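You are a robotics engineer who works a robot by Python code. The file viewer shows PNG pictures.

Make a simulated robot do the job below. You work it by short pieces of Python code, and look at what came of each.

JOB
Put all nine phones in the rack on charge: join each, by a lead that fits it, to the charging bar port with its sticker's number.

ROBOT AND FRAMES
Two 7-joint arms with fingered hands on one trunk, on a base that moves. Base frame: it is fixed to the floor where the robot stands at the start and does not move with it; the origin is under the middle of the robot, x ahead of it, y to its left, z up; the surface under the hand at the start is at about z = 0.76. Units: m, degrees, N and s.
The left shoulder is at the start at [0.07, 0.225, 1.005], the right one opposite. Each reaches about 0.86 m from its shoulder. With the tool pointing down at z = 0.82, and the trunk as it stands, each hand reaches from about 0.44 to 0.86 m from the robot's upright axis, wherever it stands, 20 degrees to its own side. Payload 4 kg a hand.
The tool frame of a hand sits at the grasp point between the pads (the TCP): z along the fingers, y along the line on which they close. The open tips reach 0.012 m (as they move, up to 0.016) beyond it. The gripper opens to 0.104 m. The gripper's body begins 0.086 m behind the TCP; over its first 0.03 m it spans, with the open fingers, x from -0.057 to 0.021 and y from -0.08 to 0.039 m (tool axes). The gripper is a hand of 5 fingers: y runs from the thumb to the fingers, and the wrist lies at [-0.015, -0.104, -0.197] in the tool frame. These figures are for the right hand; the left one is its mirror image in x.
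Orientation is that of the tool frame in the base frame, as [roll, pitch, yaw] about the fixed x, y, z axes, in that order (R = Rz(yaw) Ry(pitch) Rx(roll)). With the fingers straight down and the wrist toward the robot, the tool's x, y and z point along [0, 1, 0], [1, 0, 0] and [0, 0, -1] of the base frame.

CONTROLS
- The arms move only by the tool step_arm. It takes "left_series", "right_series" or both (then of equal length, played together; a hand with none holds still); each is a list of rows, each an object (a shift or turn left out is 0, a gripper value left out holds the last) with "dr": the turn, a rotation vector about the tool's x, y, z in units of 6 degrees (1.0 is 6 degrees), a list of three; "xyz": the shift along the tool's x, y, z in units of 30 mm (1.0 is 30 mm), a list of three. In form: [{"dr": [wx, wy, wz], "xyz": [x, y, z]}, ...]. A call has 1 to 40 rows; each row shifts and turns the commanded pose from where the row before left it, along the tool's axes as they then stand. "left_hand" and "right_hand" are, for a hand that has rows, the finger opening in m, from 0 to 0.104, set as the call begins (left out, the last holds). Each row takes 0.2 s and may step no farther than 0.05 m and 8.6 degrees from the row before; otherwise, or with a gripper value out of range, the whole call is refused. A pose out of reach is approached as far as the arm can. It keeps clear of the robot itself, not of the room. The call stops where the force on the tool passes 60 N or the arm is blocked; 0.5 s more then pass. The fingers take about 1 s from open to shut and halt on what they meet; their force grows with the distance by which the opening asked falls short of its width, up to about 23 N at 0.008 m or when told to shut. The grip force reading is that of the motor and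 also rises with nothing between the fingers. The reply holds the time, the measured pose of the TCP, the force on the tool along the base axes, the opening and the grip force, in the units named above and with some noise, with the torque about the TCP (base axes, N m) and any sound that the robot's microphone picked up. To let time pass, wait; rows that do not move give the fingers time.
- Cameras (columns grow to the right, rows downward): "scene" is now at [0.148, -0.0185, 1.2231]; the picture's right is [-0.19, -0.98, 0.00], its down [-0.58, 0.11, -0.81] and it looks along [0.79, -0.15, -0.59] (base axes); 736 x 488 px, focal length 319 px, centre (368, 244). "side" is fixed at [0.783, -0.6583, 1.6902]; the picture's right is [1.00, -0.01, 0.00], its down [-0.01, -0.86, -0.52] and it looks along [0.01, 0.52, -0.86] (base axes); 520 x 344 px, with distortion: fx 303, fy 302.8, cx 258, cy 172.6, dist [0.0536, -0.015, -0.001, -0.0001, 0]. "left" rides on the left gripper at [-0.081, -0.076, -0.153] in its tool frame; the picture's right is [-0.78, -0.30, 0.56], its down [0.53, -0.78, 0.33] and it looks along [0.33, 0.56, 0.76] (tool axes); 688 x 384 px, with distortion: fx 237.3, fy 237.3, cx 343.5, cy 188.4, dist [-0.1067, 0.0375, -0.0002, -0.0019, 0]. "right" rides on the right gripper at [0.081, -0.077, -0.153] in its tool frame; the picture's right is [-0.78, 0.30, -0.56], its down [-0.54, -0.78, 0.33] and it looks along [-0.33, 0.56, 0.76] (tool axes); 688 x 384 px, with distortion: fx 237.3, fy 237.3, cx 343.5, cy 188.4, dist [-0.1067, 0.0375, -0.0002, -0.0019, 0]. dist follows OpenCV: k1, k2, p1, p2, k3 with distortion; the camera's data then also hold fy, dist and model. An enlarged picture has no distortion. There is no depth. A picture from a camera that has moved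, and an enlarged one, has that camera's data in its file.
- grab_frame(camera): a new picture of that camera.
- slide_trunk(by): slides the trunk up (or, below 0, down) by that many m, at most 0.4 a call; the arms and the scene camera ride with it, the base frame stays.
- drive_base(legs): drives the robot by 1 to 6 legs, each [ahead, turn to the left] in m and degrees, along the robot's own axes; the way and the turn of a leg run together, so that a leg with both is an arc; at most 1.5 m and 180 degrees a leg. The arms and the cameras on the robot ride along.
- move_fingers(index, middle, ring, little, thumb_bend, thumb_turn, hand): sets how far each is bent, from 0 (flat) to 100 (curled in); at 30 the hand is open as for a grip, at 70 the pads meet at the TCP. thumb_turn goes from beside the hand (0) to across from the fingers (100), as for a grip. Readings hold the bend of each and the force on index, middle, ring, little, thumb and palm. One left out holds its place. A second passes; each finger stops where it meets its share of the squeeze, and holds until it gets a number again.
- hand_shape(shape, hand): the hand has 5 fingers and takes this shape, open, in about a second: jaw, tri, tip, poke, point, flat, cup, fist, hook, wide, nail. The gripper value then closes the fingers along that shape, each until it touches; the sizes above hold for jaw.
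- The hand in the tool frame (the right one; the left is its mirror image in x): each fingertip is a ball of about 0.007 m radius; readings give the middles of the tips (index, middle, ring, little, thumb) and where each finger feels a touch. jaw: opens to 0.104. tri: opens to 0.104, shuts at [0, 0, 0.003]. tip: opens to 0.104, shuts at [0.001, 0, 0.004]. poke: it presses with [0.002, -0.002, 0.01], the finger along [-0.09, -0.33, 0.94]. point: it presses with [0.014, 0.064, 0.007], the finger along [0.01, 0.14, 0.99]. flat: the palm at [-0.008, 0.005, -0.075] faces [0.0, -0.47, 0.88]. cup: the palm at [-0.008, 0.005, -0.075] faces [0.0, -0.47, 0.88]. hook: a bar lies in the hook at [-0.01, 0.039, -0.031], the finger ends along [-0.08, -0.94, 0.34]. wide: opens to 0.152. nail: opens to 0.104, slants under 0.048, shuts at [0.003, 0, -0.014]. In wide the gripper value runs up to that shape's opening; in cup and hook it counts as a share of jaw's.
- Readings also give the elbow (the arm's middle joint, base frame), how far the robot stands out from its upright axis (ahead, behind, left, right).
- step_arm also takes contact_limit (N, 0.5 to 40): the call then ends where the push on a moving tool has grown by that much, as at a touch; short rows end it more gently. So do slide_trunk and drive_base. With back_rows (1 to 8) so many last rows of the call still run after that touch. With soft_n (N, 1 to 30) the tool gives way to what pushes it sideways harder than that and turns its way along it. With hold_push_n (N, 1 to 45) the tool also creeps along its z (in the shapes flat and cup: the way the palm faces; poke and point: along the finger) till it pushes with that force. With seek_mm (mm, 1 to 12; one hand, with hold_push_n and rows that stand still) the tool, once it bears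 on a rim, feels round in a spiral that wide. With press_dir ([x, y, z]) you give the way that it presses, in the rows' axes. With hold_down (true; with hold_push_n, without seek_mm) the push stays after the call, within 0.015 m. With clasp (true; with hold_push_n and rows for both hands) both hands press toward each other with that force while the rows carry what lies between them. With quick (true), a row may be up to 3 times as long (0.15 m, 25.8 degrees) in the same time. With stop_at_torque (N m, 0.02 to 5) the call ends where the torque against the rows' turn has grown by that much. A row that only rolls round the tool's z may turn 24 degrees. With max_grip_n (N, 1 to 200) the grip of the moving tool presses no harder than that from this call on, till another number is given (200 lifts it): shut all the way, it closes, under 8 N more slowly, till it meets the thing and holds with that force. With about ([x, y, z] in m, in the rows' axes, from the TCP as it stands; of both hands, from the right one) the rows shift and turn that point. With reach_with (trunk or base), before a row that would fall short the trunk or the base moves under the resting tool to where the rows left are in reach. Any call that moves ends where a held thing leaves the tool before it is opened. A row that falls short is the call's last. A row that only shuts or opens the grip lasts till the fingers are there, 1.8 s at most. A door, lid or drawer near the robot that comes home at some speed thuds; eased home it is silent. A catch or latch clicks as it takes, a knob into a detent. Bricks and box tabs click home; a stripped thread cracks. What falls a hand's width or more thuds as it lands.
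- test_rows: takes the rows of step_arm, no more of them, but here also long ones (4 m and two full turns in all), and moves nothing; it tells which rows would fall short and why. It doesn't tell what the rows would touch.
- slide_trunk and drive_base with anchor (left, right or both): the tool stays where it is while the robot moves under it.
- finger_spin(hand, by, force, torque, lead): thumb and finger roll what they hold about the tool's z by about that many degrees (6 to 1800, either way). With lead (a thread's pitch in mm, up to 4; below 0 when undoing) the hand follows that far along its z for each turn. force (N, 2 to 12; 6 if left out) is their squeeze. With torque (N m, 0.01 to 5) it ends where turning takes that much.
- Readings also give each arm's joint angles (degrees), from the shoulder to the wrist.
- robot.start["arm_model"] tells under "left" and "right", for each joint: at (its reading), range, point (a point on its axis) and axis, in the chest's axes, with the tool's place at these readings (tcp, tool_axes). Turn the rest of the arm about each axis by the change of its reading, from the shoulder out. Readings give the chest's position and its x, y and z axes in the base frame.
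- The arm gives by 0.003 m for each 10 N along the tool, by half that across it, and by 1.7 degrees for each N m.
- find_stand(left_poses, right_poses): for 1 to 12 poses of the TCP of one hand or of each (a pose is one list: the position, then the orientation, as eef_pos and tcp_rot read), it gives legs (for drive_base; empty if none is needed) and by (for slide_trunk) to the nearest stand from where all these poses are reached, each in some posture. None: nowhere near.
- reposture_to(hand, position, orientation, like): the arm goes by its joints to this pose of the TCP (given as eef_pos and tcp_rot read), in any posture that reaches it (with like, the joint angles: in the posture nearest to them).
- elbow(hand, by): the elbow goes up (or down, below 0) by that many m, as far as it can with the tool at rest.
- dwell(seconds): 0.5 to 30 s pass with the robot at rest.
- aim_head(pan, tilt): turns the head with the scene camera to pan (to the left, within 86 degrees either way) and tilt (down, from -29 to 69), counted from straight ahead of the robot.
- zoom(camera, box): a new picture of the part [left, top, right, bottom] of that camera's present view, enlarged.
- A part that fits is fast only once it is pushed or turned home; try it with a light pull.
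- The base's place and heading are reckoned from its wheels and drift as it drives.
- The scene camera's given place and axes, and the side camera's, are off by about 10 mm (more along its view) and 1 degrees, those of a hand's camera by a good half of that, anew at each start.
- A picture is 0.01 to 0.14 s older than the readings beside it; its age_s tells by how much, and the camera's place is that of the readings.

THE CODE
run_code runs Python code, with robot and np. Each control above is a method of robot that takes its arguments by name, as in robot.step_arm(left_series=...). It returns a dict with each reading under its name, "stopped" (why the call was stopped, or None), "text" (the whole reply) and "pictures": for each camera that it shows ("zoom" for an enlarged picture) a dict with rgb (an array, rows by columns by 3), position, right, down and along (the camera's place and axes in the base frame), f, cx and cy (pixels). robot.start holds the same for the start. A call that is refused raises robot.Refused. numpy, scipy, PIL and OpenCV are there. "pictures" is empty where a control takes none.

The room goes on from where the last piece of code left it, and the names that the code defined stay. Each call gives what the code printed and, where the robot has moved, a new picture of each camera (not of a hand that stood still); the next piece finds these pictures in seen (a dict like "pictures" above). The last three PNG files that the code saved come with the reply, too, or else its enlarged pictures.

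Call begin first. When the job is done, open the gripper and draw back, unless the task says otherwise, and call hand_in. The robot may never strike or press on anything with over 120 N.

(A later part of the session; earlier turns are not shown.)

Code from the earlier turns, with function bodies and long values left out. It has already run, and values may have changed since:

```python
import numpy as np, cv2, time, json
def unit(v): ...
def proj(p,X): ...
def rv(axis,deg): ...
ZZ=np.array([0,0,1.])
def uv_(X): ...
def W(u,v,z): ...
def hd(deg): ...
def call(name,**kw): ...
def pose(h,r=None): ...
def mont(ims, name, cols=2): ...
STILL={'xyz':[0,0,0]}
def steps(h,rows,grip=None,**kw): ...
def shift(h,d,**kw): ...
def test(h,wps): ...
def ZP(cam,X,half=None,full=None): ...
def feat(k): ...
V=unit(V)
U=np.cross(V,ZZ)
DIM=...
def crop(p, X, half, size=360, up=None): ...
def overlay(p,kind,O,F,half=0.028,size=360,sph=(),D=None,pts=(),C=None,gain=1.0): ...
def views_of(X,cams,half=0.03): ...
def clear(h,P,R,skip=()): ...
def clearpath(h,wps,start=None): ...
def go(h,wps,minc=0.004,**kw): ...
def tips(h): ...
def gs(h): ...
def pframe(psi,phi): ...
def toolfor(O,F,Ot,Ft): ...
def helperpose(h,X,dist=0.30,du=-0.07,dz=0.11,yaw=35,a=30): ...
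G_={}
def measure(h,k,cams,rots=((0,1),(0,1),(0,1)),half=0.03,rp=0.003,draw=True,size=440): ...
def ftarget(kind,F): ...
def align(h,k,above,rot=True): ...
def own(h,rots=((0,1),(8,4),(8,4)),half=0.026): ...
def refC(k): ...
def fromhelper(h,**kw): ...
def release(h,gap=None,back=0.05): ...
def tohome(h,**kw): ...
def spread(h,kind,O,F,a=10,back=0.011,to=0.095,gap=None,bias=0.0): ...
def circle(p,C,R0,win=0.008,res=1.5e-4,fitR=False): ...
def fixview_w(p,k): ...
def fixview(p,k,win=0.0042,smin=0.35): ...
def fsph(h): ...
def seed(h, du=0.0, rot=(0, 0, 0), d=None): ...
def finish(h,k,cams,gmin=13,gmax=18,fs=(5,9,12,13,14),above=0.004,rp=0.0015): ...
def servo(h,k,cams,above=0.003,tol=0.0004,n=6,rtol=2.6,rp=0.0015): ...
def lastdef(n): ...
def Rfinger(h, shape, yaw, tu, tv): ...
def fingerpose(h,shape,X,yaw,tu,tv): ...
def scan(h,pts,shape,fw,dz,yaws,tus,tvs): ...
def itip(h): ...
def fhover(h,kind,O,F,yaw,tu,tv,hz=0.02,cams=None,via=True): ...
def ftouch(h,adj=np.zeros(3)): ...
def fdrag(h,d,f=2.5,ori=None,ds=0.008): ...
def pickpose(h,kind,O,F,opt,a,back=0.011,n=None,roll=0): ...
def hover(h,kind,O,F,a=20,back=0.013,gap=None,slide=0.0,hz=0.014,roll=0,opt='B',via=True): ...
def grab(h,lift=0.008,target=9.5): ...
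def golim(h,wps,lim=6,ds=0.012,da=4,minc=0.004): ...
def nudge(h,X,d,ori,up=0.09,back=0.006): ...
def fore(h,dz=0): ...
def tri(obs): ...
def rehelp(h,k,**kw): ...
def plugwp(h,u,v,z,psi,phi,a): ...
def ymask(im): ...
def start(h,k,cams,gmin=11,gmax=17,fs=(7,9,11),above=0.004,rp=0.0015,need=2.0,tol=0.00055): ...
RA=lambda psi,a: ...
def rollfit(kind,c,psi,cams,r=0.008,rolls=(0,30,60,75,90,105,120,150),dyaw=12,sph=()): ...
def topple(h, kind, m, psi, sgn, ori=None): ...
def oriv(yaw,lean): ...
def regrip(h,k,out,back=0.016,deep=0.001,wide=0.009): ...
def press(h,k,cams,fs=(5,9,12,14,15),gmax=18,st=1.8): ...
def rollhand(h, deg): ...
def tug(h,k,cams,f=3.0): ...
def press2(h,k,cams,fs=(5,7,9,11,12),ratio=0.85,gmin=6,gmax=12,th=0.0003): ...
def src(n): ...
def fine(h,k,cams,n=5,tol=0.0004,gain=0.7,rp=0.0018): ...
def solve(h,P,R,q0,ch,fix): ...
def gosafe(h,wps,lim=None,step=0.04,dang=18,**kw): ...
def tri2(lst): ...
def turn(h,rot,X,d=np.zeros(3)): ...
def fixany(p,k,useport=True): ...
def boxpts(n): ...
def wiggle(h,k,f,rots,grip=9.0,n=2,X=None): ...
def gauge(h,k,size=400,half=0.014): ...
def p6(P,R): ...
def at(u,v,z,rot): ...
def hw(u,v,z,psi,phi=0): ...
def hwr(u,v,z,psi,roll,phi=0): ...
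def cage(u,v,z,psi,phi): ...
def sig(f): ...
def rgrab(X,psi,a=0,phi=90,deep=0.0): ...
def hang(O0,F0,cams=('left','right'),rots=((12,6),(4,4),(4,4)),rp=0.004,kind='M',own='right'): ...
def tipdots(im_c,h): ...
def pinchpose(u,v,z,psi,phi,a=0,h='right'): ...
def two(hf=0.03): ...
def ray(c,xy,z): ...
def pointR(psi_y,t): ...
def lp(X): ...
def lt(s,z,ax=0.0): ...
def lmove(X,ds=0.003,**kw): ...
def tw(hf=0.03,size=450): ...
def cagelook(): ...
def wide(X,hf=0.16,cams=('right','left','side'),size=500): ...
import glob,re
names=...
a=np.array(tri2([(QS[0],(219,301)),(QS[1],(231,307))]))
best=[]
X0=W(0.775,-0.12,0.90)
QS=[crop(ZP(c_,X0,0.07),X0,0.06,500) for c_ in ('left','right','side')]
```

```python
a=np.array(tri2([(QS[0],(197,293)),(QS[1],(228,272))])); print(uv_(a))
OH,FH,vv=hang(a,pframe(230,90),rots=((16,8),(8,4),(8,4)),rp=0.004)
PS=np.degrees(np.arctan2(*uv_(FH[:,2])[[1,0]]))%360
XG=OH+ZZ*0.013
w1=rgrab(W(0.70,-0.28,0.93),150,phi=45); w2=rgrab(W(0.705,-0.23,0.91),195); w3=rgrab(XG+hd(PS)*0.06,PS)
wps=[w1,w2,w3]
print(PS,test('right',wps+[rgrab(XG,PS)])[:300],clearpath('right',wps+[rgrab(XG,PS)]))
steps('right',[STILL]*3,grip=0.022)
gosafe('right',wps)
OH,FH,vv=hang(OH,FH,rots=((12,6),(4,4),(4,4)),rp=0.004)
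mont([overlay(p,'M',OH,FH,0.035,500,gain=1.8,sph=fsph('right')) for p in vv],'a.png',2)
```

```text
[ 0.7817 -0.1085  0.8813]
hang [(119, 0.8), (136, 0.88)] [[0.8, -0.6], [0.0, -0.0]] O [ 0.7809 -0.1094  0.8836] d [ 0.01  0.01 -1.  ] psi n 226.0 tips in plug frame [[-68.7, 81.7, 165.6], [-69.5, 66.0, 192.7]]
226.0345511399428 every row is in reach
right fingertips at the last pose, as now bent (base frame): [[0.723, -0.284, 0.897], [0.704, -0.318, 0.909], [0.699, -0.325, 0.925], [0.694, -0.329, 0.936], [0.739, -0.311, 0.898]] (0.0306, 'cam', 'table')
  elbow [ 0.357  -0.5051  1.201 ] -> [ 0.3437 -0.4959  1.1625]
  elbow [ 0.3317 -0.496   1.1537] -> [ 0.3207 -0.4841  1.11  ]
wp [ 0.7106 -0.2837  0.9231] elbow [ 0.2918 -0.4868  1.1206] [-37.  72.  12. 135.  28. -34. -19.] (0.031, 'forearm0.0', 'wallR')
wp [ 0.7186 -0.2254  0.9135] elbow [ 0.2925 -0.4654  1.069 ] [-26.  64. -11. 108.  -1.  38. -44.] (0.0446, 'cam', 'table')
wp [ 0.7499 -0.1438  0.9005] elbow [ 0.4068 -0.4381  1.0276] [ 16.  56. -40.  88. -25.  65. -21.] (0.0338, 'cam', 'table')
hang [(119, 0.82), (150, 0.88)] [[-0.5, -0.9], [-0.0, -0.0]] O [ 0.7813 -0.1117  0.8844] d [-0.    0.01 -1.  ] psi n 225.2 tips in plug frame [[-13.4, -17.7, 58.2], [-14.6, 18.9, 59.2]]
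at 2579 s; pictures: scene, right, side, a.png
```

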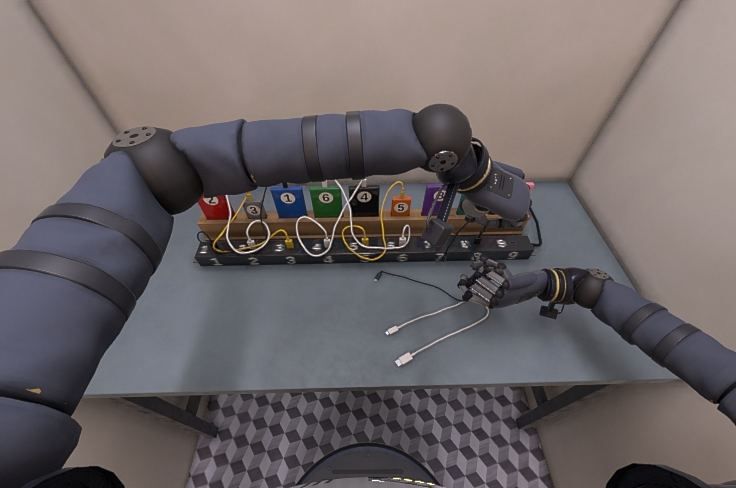

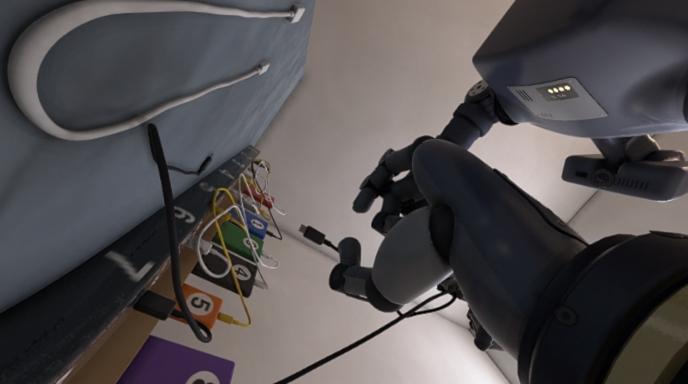

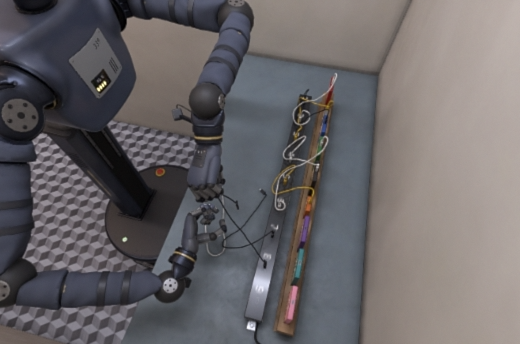

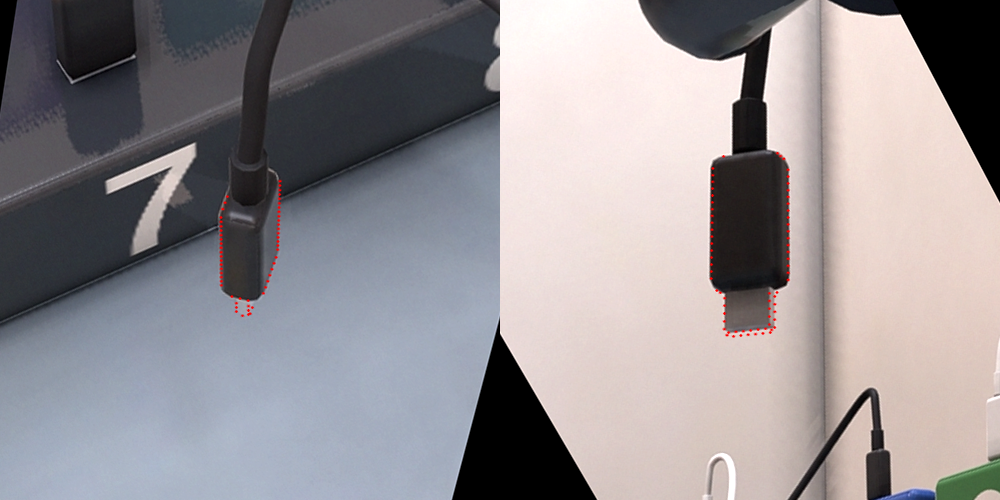

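```python
def tg(): return OH-FH[:,0]*0.0125+unit(FH[:,2]*np.array([1,1,0]))*0.0052
for it in range(2):
    t=tips('right')[[0,4]]; d=tg()-t.mean(0)+(hd(PS)*0.006 if it==0 else 0); print(np.round(uv_(d)*1000,1))
    shift('right',d,ds=0.006); steps('right',[STILL]*4,grip=0.016 if it else None)
    OH,FH,vv=hang(OH,FH,rots=((6,6),(4,4),(4,4)),rp=0.003)
mont([overlay(p,'M',OH,FH,0.028,500,gain=1.8,sph=fsph('right'),pts=list(tips('right')[[0,4]])) for p in vv]+[np.clip(crop(ZP('side',OH,0.05),OH+ZZ*0.01,0.028,500)['rgb']*1.6,0,255).astype(np.uint8)],'a.png',3)
```

```text
[33.2 34.1 -1.1]
hang [(88, 0.98), (150, 0.85)] [[0.3, -0.8], [-0.0, 0.0]] O [ 0.7818 -0.1116  0.8819] d [ 0.    0.01 -1.  ] psi n 224.9 tips in plug frame [[-15.8, -18.7, 10.2], [-16.7, 17.9, 11.3]]
[ 4.2  3.6 -3.7]
hang [(79, 0.94), (129, 0.95)] [[0.4, -1.0], [-0.0, 0.0]] O [ 0.7806 -0.1112  0.8833] d [ 0.01  0.   -1.  ] psi n 225.5 tips in plug frame [[-10.8, -15.7, 5.0], [-11.2, 15.8, 6.5]]
at 2584 s; pictures: scene, right, side, a.png
```

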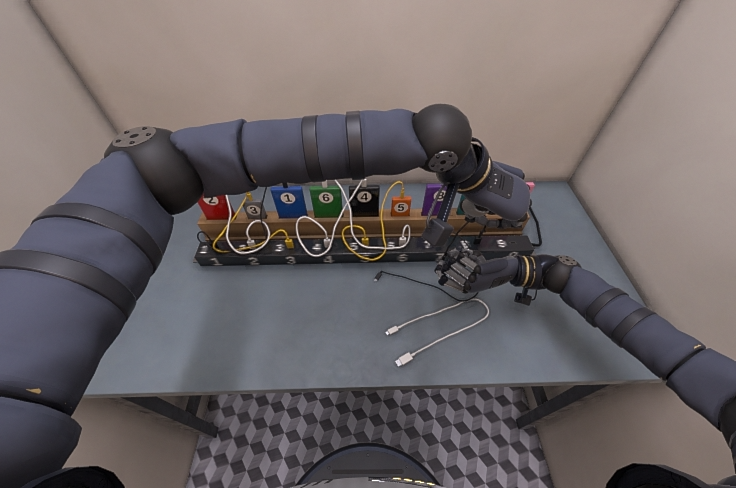

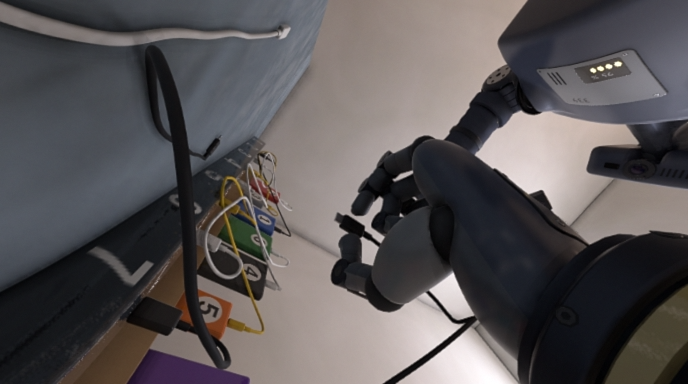

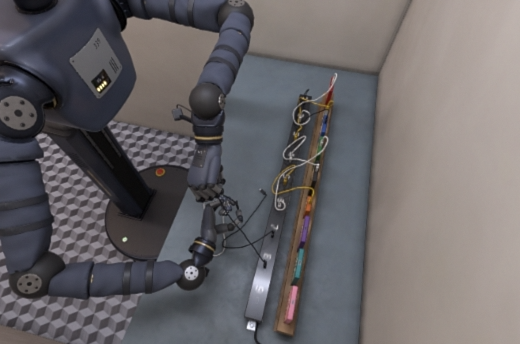

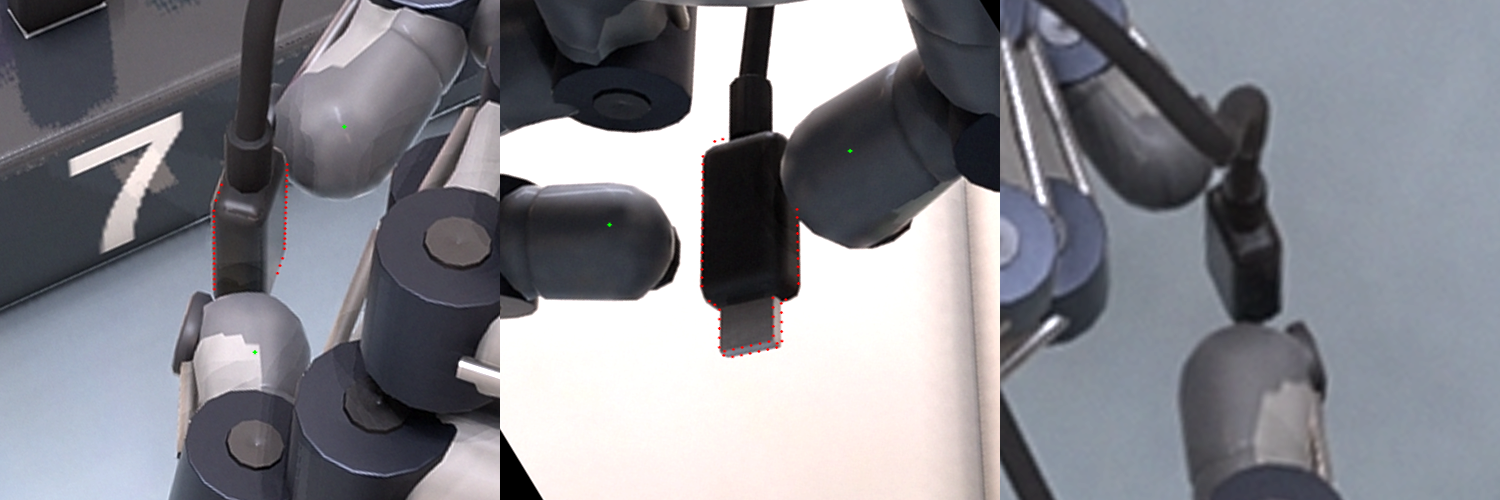

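```python
shift('right',ZZ*0.0015-hd(PS)*0.0008,ds=0.002); steps('right',[STILL]*3)
OH,FH,vv=hang(OH,FH,rots=((6,6),(4,4),(4,4)),rp=0.003)
steps('right',[STILL]*8,grip=0.0,max_grip_n=3); gs('right')
OH,FH,vv=hang(OH,FH,rots=((18,6),(8,4),(12,4)),rp=0.004)
mont([overlay(p,'M',OH,FH,0.028,500,gain=1.8,sph=fsph('right'),pts=list(tips('right')[[0,4]])) for p in vv]+[np.clip(crop(ZP('side',OH,0.05),OH+ZZ*0.01,0.028,500)['rgb']*1.6,0,255).astype(np.uint8)],'a.png',3)
```

```text
hang [(75, 0.96), (133, 0.95)] [[-0.2, -0.9], [-0.0, 0.0]] O [ 0.7811 -0.1116  0.8835] d [ 0.01  0.01 -1.  ] psi n 225.2 tips in plug frame [[-12.3, -16.0, 4.9], [-13.3, 15.6, 5.4]]
gap 0.0081 motor 3.2 ff [1.9, 0.0, 0.0, 0.0, 2.0] tips [0.0033, 0.0103, -0.0132] [0.003, -0.0117, -0.0154] touch ([0.0025, 0.0047, -0.0121], [0.0029, -0.0059, -0.0133]) F [0.5, 0.6, 0.5] z 0.899
hang [(50, 0.92), (108, 0.95)] [[-0.2, 0.2], [-0.0, -0.0]] O [ 0.7821 -0.1108  0.8835] d [-0.01  0.02 -1.  ] psi n 231.4 tips in plug frame [[-12.1, -10.8, 4.1], [-12.7, 10.9, 8.5]]
at 2587 s; pictures: scene, right, side, a.png
```

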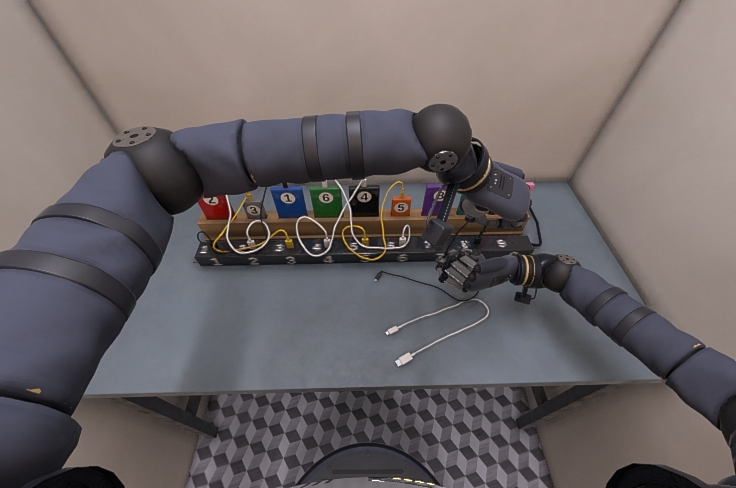

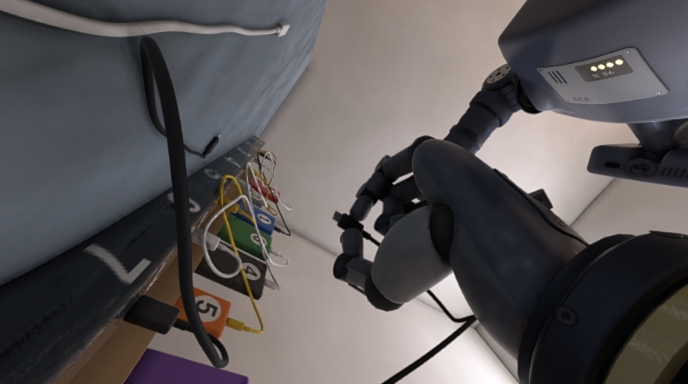

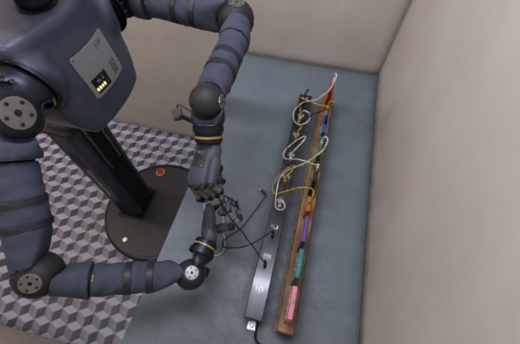

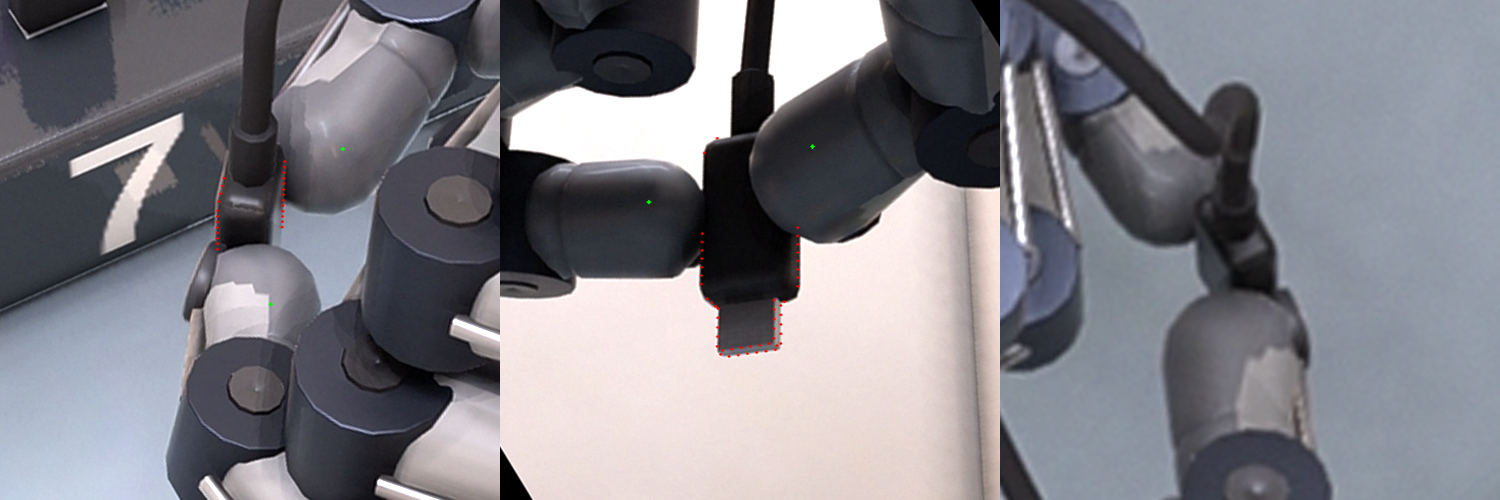

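```python
for m in (5,7,8.5):
    steps('right',[STILL]*4,grip=0.0,max_grip_n=m); gs('right')
OH,FH,vv=hang(OH,FH,rots=((12,6),(4,4),(8,4)),rp=0.003)
P,R=pose('right'); G_['right']=dict(kind='M',Ot=R.T@(OH-P),Ft=R.T@FH,off=np.zeros(3))
mont([overlay(p,'M',OH,FH,0.028,500,gain=1.8,sph=fsph('right'),pts=list(tips('right')[[0,4]])) for p in vv]+[np.clip(crop(ZP('side',OH,0.05),OH+ZZ*0.01,0.028,500)['rgb']*1.6,0,255).astype(np.uint8)],'a.png',3)
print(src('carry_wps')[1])
```

```text
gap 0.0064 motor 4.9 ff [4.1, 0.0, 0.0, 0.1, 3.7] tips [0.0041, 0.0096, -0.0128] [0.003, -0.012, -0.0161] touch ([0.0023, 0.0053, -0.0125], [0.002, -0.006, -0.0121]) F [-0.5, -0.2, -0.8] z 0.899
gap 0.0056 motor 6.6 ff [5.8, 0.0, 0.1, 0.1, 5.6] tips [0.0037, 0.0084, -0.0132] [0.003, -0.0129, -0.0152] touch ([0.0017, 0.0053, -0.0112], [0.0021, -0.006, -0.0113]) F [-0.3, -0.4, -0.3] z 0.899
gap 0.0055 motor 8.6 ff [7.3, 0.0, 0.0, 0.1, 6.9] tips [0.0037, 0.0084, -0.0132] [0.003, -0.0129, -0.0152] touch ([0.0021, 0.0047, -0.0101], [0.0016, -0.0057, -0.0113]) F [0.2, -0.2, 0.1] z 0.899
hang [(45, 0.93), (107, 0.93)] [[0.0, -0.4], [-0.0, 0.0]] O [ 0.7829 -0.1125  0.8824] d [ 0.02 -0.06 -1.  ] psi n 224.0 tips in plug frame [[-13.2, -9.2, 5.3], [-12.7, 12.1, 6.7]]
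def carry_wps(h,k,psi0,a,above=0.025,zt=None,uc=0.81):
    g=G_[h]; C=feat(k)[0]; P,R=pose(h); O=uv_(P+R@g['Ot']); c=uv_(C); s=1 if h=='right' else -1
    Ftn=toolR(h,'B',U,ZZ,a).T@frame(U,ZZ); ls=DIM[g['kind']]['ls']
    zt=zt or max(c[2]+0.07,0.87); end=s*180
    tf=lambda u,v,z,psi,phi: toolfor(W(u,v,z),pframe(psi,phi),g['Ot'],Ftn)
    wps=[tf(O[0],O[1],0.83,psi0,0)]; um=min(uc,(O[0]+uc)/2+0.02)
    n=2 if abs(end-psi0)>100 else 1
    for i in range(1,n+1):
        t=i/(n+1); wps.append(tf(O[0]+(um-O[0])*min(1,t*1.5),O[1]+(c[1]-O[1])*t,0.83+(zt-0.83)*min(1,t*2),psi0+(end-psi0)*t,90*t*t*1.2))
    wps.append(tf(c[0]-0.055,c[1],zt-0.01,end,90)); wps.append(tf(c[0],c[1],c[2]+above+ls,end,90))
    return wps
at 2590 s; pictures: scene, side, a.png
```

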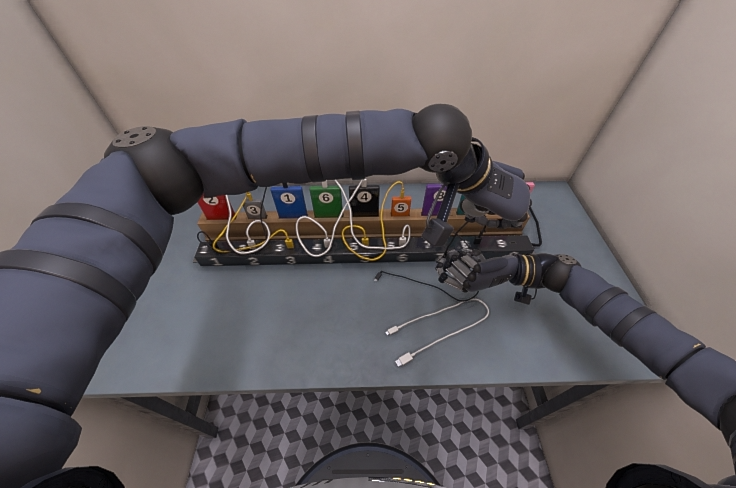

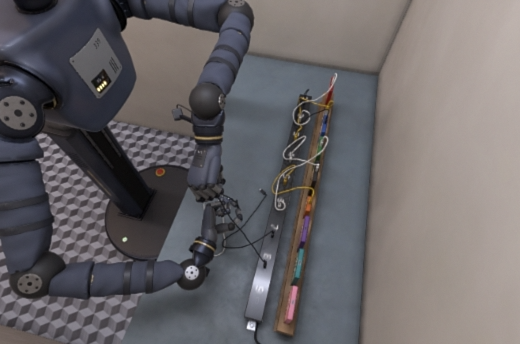

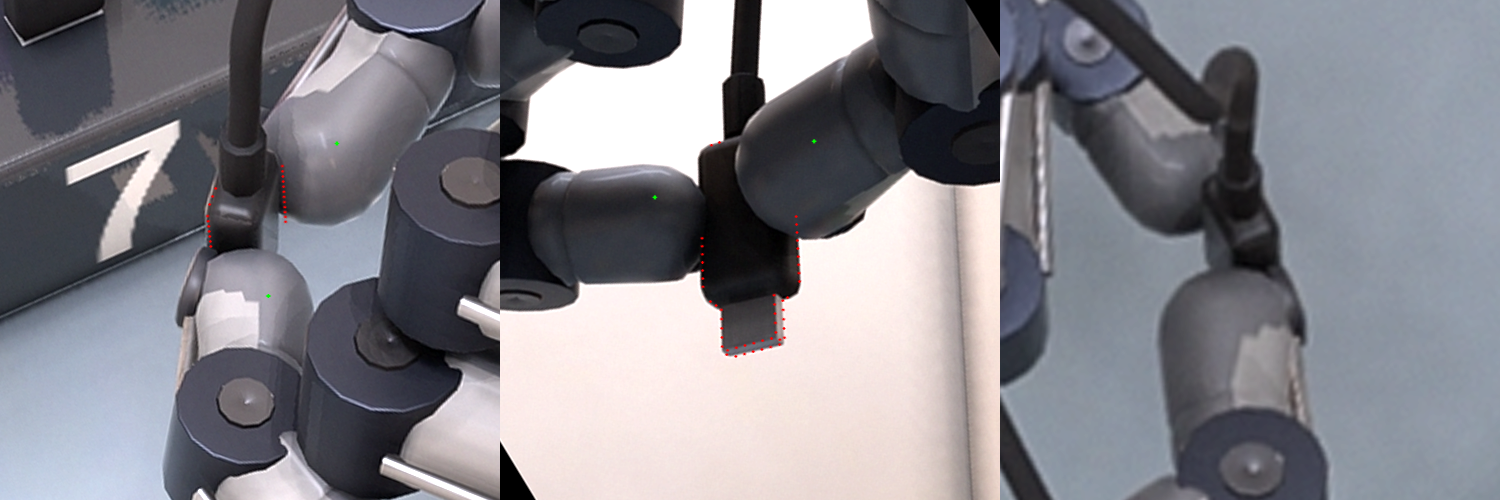

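```python
h='right'; g=G_[h]
P,R=pose(h); Ow=P+R@g['Ot']; Q=rv(ZZ,-44)
go(h,[(Ow+Q@(P-Ow)+ZZ*0.015,Q@R)],ds=0.01,da=3)
golim('left',[cage(0.785,-0.20,1.04,-185,20),cage(0.80,-0.215,1.01,-185,10)],lim=4,ds=0.008,da=2)
ims=own(h)
mont(ims+wide(W(0.81,-0.17,0.92),0.14,('left','side'),400),'a.png',3)
```

```text
armclear ((0.1775, 'dip_l', 'ph9'), array([ 0.8011, -0.215 ,  0.9959])) elbow [0.6599 0.1588 1.1796]
own [(118, 0.85)] pinch [-12.4  -3.    8.4] tilt a 5.3 skew 3.7 roll 1.0
at 2598 s; pictures: scene, right, left, side, a.png
```

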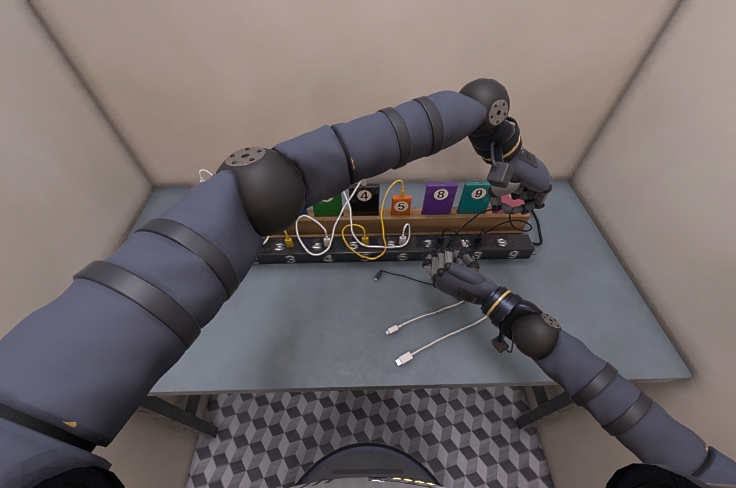

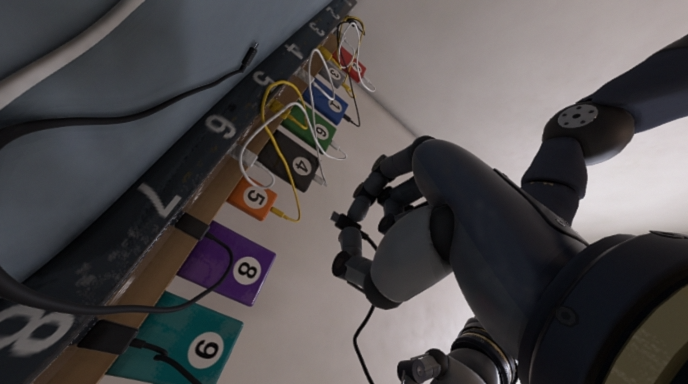

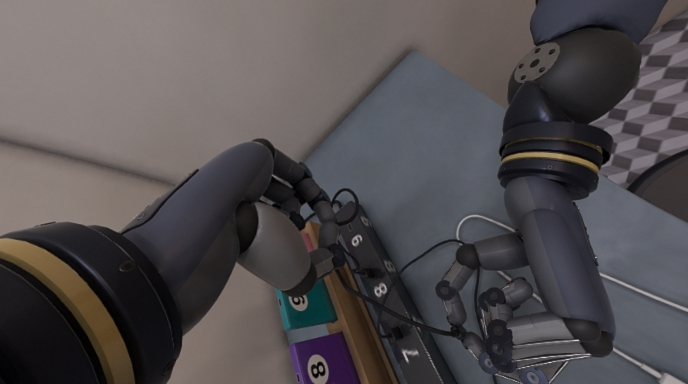

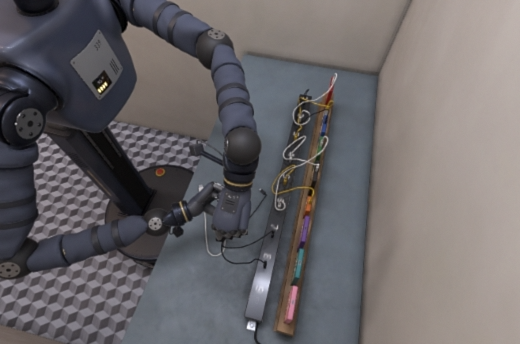

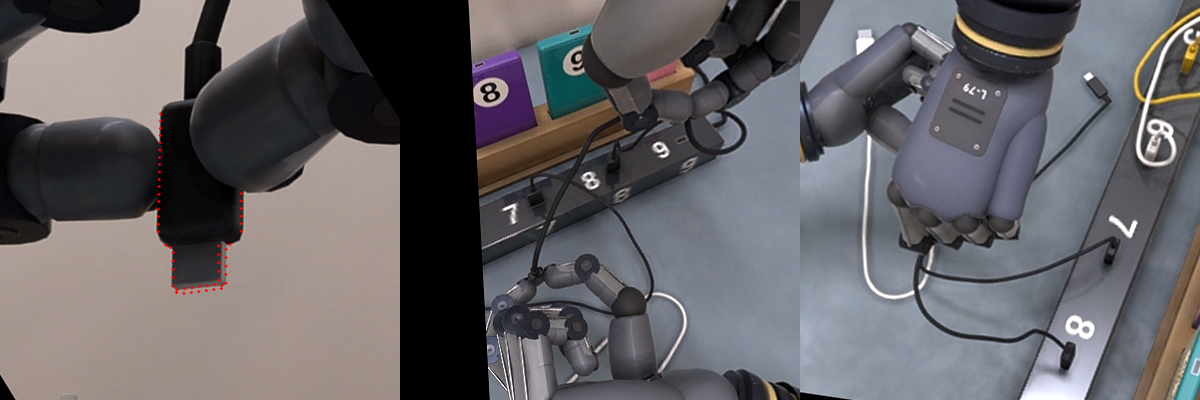

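```python
golim('left',[cage(0.815,-0.235,0.975,-185,10)],lim=4,ds=0.008,da=2)
steps('left',[STILL]*6,grip=0.03)
shift('left',ZZ*0.07,ds=0.012)
ims=own(h)
mont(ims+wide(W(0.81,-0.17,0.88),0.14,('left','side'),400),'a.png',3)
```

```text
NOT MOVED (0.1409, 'dip_l', 'ph9') left hand would fall short: row 1 (row 1: the arm would meet the robot's body; short by 0.018 m and 0.0 degrees; no clear posture reaches the last pose from here; it does with the base 0.1 m ahead and 0.0 to the left; it does with the tool turned by [-5.0, -14.0, 0.0] degrees about the base axes; with reach_with the robot looks for a place from which the rows are in reach)
left fingertips at the last pose, as now bent (base frame): [[0.73, -0.43, 0.973], [0.74, -0.428, 1.019], [0.755, -0.431, 1.
Traceback (most recent call last):
  File "code364", line 1, in <module>
    golim('left',[cage(0.815,-0.235,0.975,-185,10)],lim=4,ds=0.008,da=2)
    ~~~~~^^^^^^^^^^^^^^^^^^^^^^^^^^^^^^^^^^^^^^^^^^^^^^^^^^^^^^^^^^^^^^^
RuntimeError: path
at 2598 s; pictures: scene, side
```

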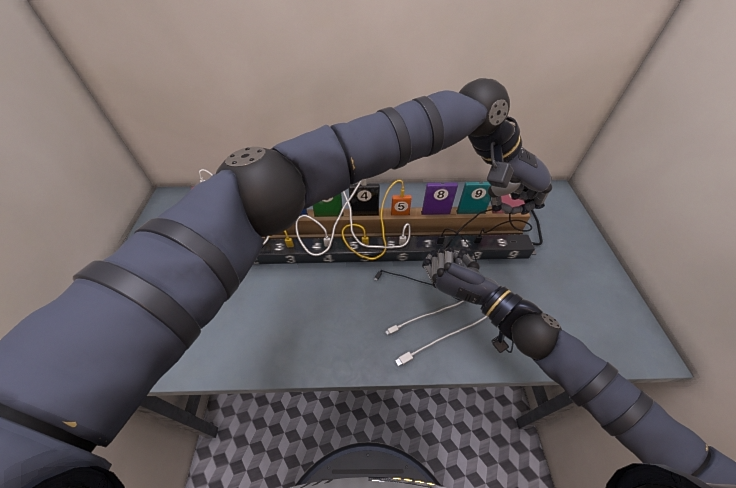

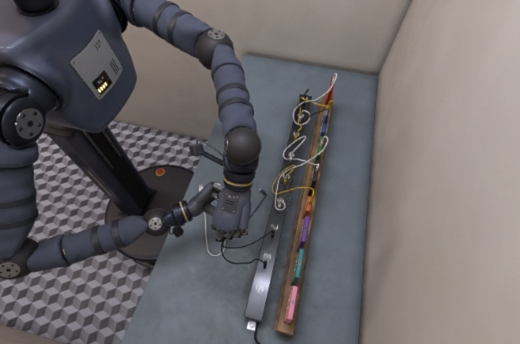

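```python
steps('left',[STILL]*6,grip=0.03)
shift('left',ZZ*0.05+V*0.01,ds=0.012)
ims=own(h)
mont(ims+wide(W(0.81,-0.17,0.88),0.14,('left','side'),400),'a.png',3)
```

```text
own [(117, 0.94)] pinch [-11.3  -2.2   9.6] tilt a 1.6 skew 0.6 roll 0.2
at 2602 s; pictures: scene, left, side, a.png
```

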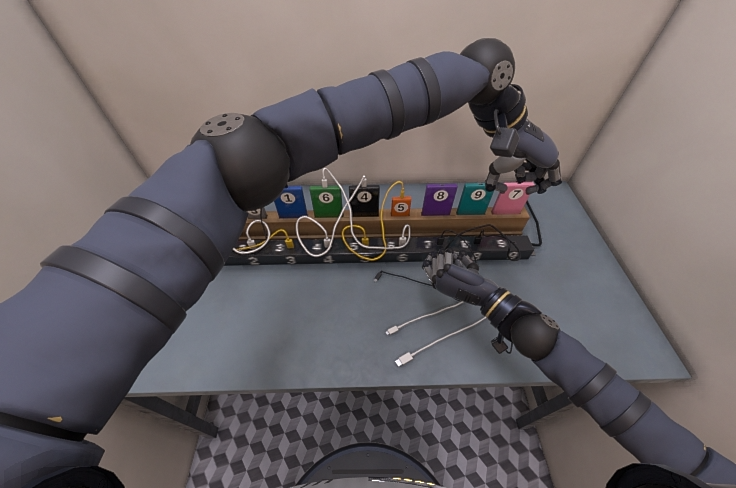

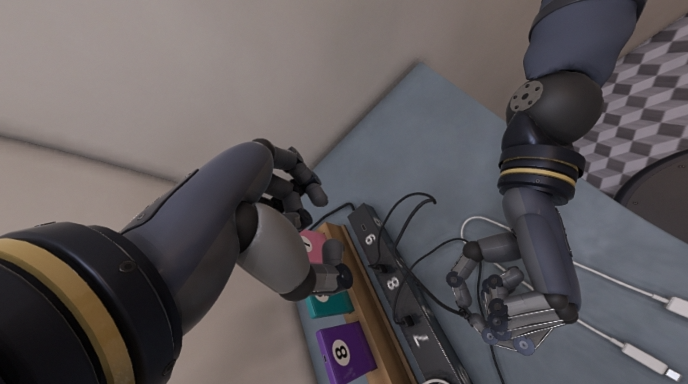

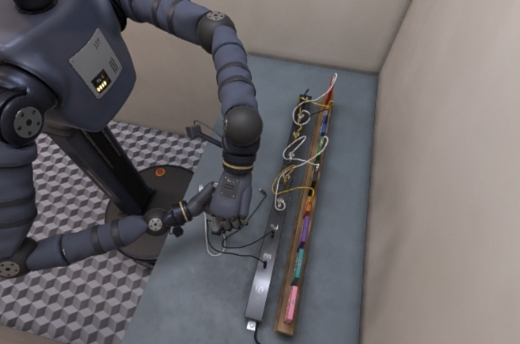

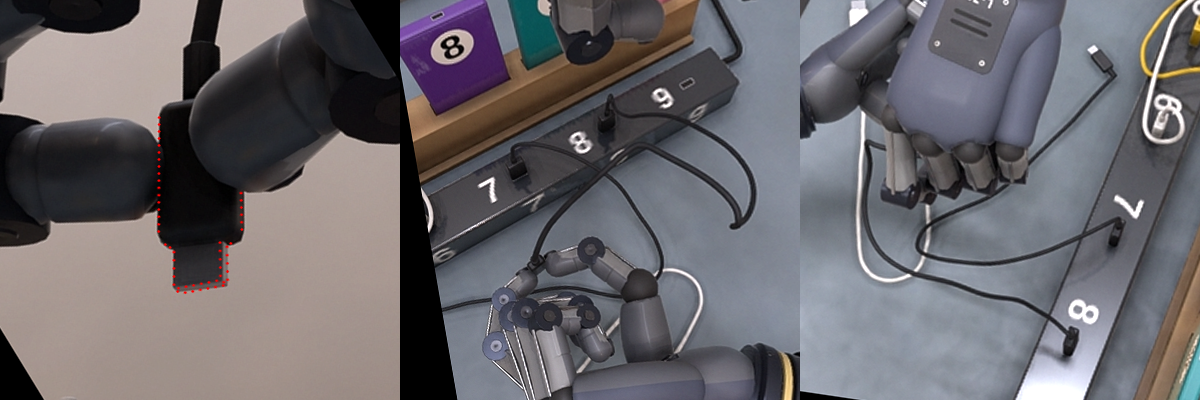

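```python
k=('p',8); C=feat(k)[0]
P,R=pose('left')
Ph,Rh=helperpose('left',C,du=-0.09,dz=0.112,dist=0.38,yaw=26); print(uv_(Ph))
steps('left',[STILL]*3,grip=0.005)
gosafe('left',[(W(0.80,-0.10,1.09),cage(0,0,0,-190,35)[1]),(W(0.85,0.08,1.08),Rh),(Ph+ZZ*0.03-U*0.03,Rh),(Ph,Rh)])
g=G_[h]
def atport(du,dz,dv=0.0):
    P,R=pose(h); F=R@g['Ft']; Fn=ftarget(g['kind'],F); return toolfor(C+U*du+V*dv+ZZ*(dz+DIM[g['kind']]['ls']),Fn,g['Ot'],g['Ft'])
wps=[atport(-0.14,0.025,0.02),atport(-0.06,0.025),atport(0,0.018)]
print(test(h,wps)[:100],clearpath(h,wps))
golim(h,wps,lim=5,ds=0.01)
e,w=measure(h,k,['right','left'],rots=((8,4),(8,4),(8,4)),rp=0.004)
mont(g['ims']+wide(W(0.88,-0.18,0.92),0.14,('side',),400),'a.png',3)
```

```text
[1.0083 0.0992 1.022 ]
wp [ 0.8002 -0.0994  1.0909] elbow [0.6771 0.3231 1.255 ] [ 97.  12. -89.  94.  81. -48. -21.] (0.2632, 'dip_m', 'ph8')
wp [0.8501 0.0816 1.0798] elbow [0.5846 0.5134 1.1937] [ 85.  49. -87. 110.  98. -24. -83.] (0.1046, 'forearm0.0', 'wallL')
wp [0.9777 0.0979 1.0517] elbow [0.6265 0.4484 1.1404] [  75.   35.  -73.   77.  118.  -39. -117.] (0.141, 'pip_i', 'ph4')
wp [1.0073 0.0991 1.0256] elbow [0.6417 0.4196 1.1269] [  73.   30.  -72.   65.  122.  -42. -126.] (0.1096, 'pip_i', 'ph4')
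every row is in reach
right fingertips at the last pose, as now bent (base frame): [[0.909, -0.357,  (0.0296, 'pip_i', 'ph8')
armclear ((0.0297, 'pip_i', 'ph8'), array([ 0.9822, -0.1326,  0.9543])) elbow [ 0.5126 -0.3805  1.0119]
tip-port mm [ 0.41  2.1  16.99] rot uvz [-0.3 -8.7  7.9] [(111, 0.8), (53, 0.87)] [('stk', 1.0, [0.1, 0.1, -1.1]), (0.78, [-1.0, -0.2, -0.1])] S [[0.0, 0.0], [0.0, -0.0]] pinch [-12.7  -1.9   7.1]
at 2626 s; pictures: scene, right, left, side, a.png
```

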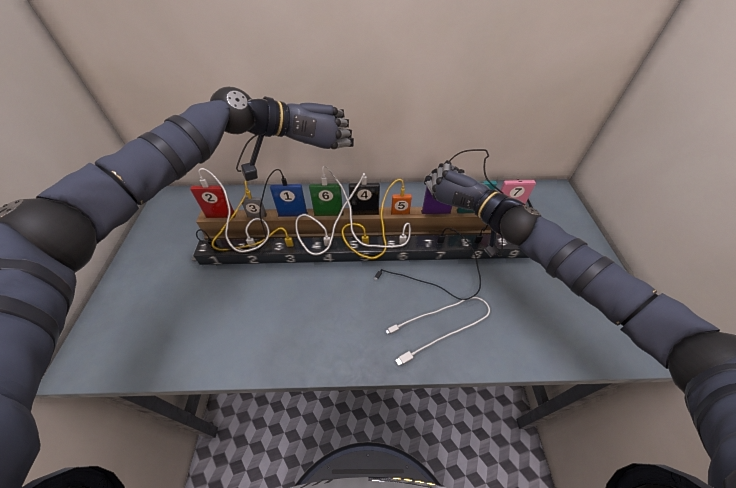

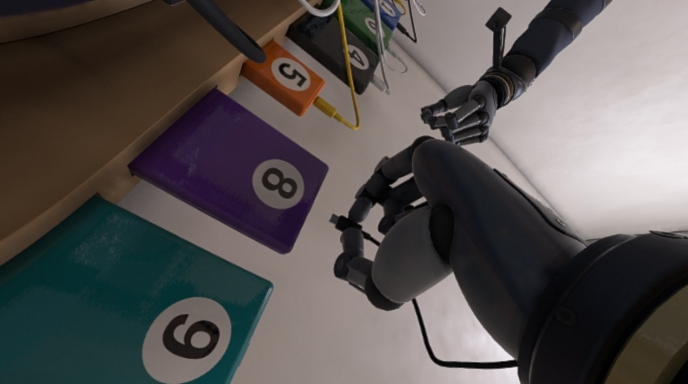

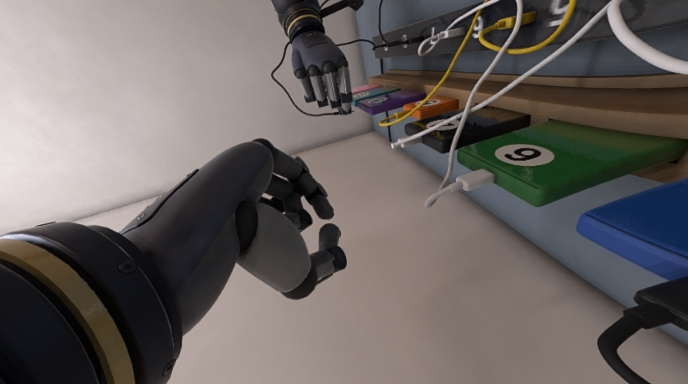

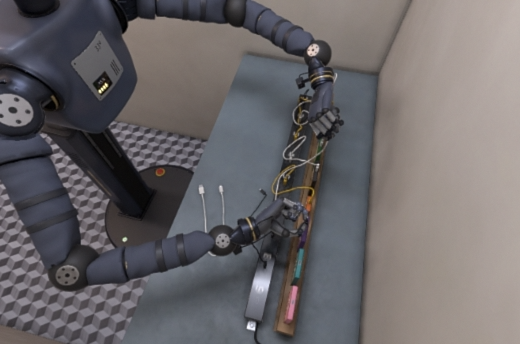

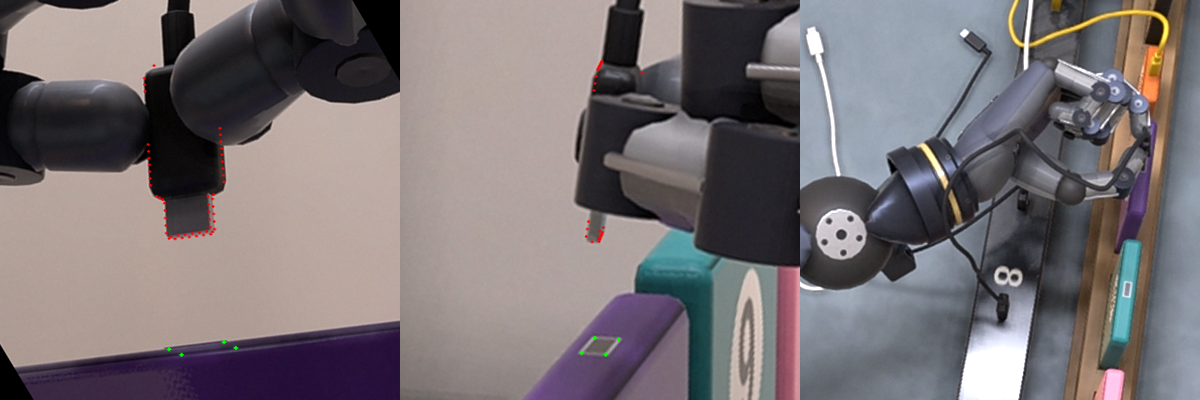

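```python
P,R=align(h,k,0.008); print(clear(h,P,R))
turn(h,(0,7,-4),g['O']+g['F'][:,0]*0.006,d=-np.array([e[0],e[1],0])-ZZ*0.010)
e,w=measure(h,k,['right','left'],rots=((4,4),(8,4),(8,4)),rp=0.003)
ims=list(g['ims'])
e,w=servo(h,k,['right','left'],above=0.004,rtol=3.5)
e,w=measure(h,k,['right','left'],rots=((0,4),(4,4),(4,4)),rp=0.0015,half=0.02)
mont(ims+g['ims'],'a.png',2); gs(h)
```

```text
(0.022, 'pip_i', 'ph8')
tip-port mm [-0.54 -0.3   6.77] rot uvz [-1.1  1.5  1.1] [(104, 0.95), (19, 0.84)] [('stk', 1.0, [-0.3, 0.7, -1.0]), (0.77, [-0.9, -0.1, -0.2])] S [[-0.0, -0.0], [-0.0, 0.0]] pinch [-12.3  -1.2   6.6]
tip-port mm [ 0.34 -0.07  4.48] rot uvz [-0.6  0.3 -0.1] [(112, 0.89), (25, 0.84)] [('stk', 1.0, [-0.2, 0.5, -1.0]), (0.72, [-1.0, -0.2, -0.2])] S [[-0.0, -0.0], [-0.0, 0.0]] pinch [-13.5  -1.5   6.2]
tip-port mm [ 0.41 -0.02  4.51] rot uvz [-0.4  0.1  0.3] [(111, 0.95), (26, 0.85)] [('stk', 1.0, [-0.2, 0.5, -1.0]), (0.73, [-1.0, -0.2, 0.0])] S [[-0.0, -0.0], [-0.0, 0.0]] pinch [-13.5  -1.6   6.3]
gap 0.0044 motor 8.2 ff [6.7, 0.0, 0.0, 0.0, 6.9] tips [0.0035, 0.0103, -0.0127] [0.0022, -0.0121, -0.0153] touch ([-0.0004, 0.0052, -0.0088], [-0.0018, -0.0061, -0.0076]) F [-0.4, -0.5, -0.5] z 0.9417
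at 2628 s; pictures: scene, right, side, a.png
```

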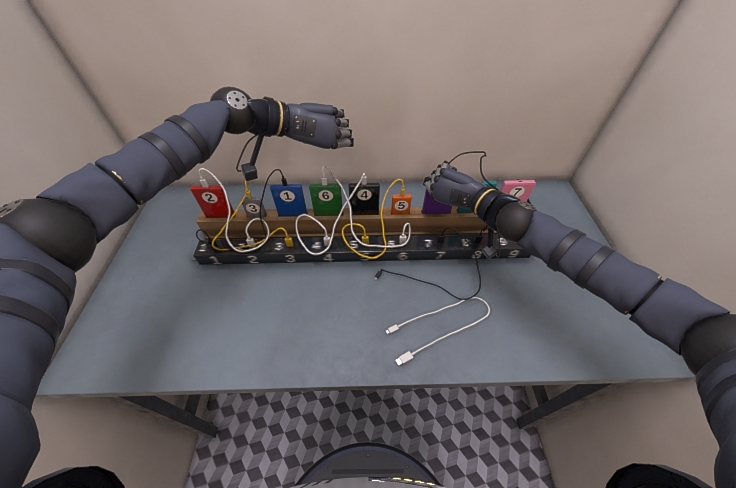

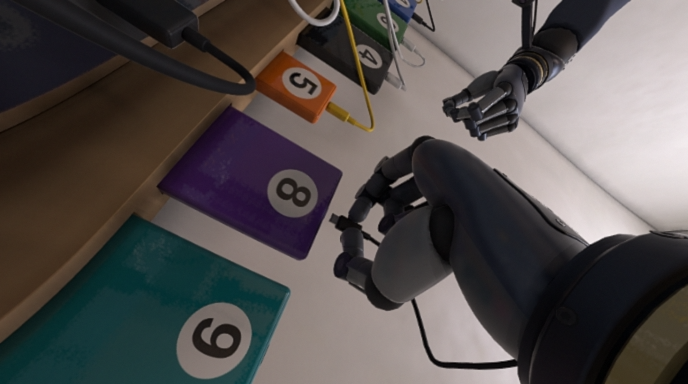

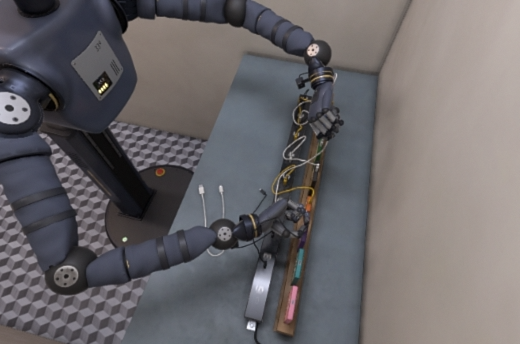

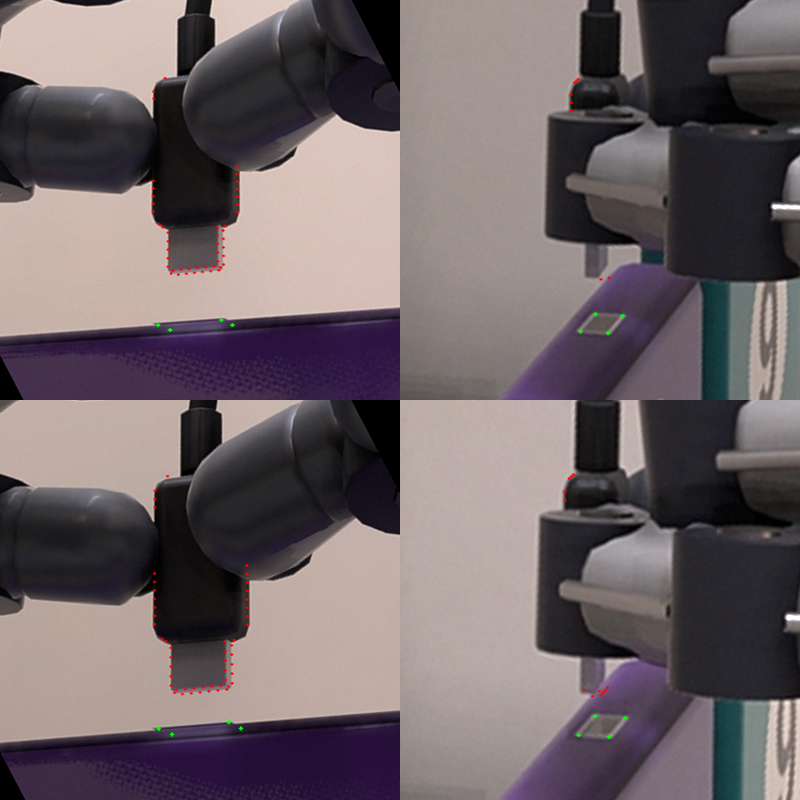

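```python
shift(h,-ZZ*0.0022-U*0.0004); steps(h,[STILL]*2)
e,w=fine(h,k,['right','left'],tol=0.0003,n=4)
def close2(hf=0.009,size=500,dz=0.003):
    X=feat(k)[0]+ZZ*dz; out=[]
    for p in views_of(X,['right','left'],0.02):
        q=fixany(p,k,True); c_=crop(q,X,hf,size); im=np.clip(c_['rgb']*1.7,0,255).astype(np.uint8); D=DIM[G_[h]['kind']]; C=feat(k)[0]
        for i in (-1,1):
            for j in (-1,1):
                a=proj(c_,C+V*i*D['ws']/2+U*j*D['ts']/2); b=proj(c_,C+V*i*D['ws']/2+U*j*D['ts']/2+ZZ*0.0015)
                cv2.line(im,(int(a[0]*16),int(a[1]*16)),(int(b[0]*16),int(b[1]*16)),(0,255,0),1,cv2.LINE_AA,4)
        out.append(im)
    return out
mont(close2(),'a.png',2)
```

```text
tip-port mm [1.26 0.23 2.22] rot uvz [ 0.3 -1.3  0.4] [(110, 0.85), (24, 0.96)] [('stk', 1.0, [-0.1, 0.2, -0.3]), (0.73, [-0.8, -0.1, -0.2])] S [[-0.0, -0.0], [-0.0, -0.0]] pinch [-13.8  -0.9   7.5]
   asked [-0.88 -0.16 -0.  ] moved [-0.75  0.53  0.3 ]
tip-port mm [-0.03 -1.05  1.72] rot uvz [-3.9 -2.7  8.7] [(100, 0.81), (31, 1.0)] [('stk', 1.0, [-0.4, 0.9, -0.3]), (0.56, [-1.0, -0.2, -0.1])] S [[0.0, 0.0], [0.0, -0.0]] pinch [-14.9  -2.9   6.3]
   asked [ 0.02  0.73 -0.  ] moved [0. 0. 0.]
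tip-port mm [0.48 0.6  2.11] rot uvz [ 1.9 -3.8 11.5] [(112, 0.96), (43, 1.0)] [('stk', 1.0, [-0.4, 0.9, -0.3]), (0.7, [-1.0, -0.2, -0.1])] S [[0.0, -0.0], [0.0, 0.0]] pinch [-14.4  -3.7   6.4]
   asked [-0.34 -0.42 -0.  ] moved [-0.02  0.1   0.  ]
tip-port mm [0.51 0.71 2.11] rot uvz [ 2.1 -3.9 12.3] [(112, 0.97), (46, 0.93)] [('stk', 1.0, [-0.4, 0.9, -0.3]), (0.67, [-1.0, -0.2, 0.0])] S [[0.0, 0.0], [0.0, 0.0]] pinch [-14.4  -3.9   6.4]
at 2632 s; pictures: scene, side, a.png
```

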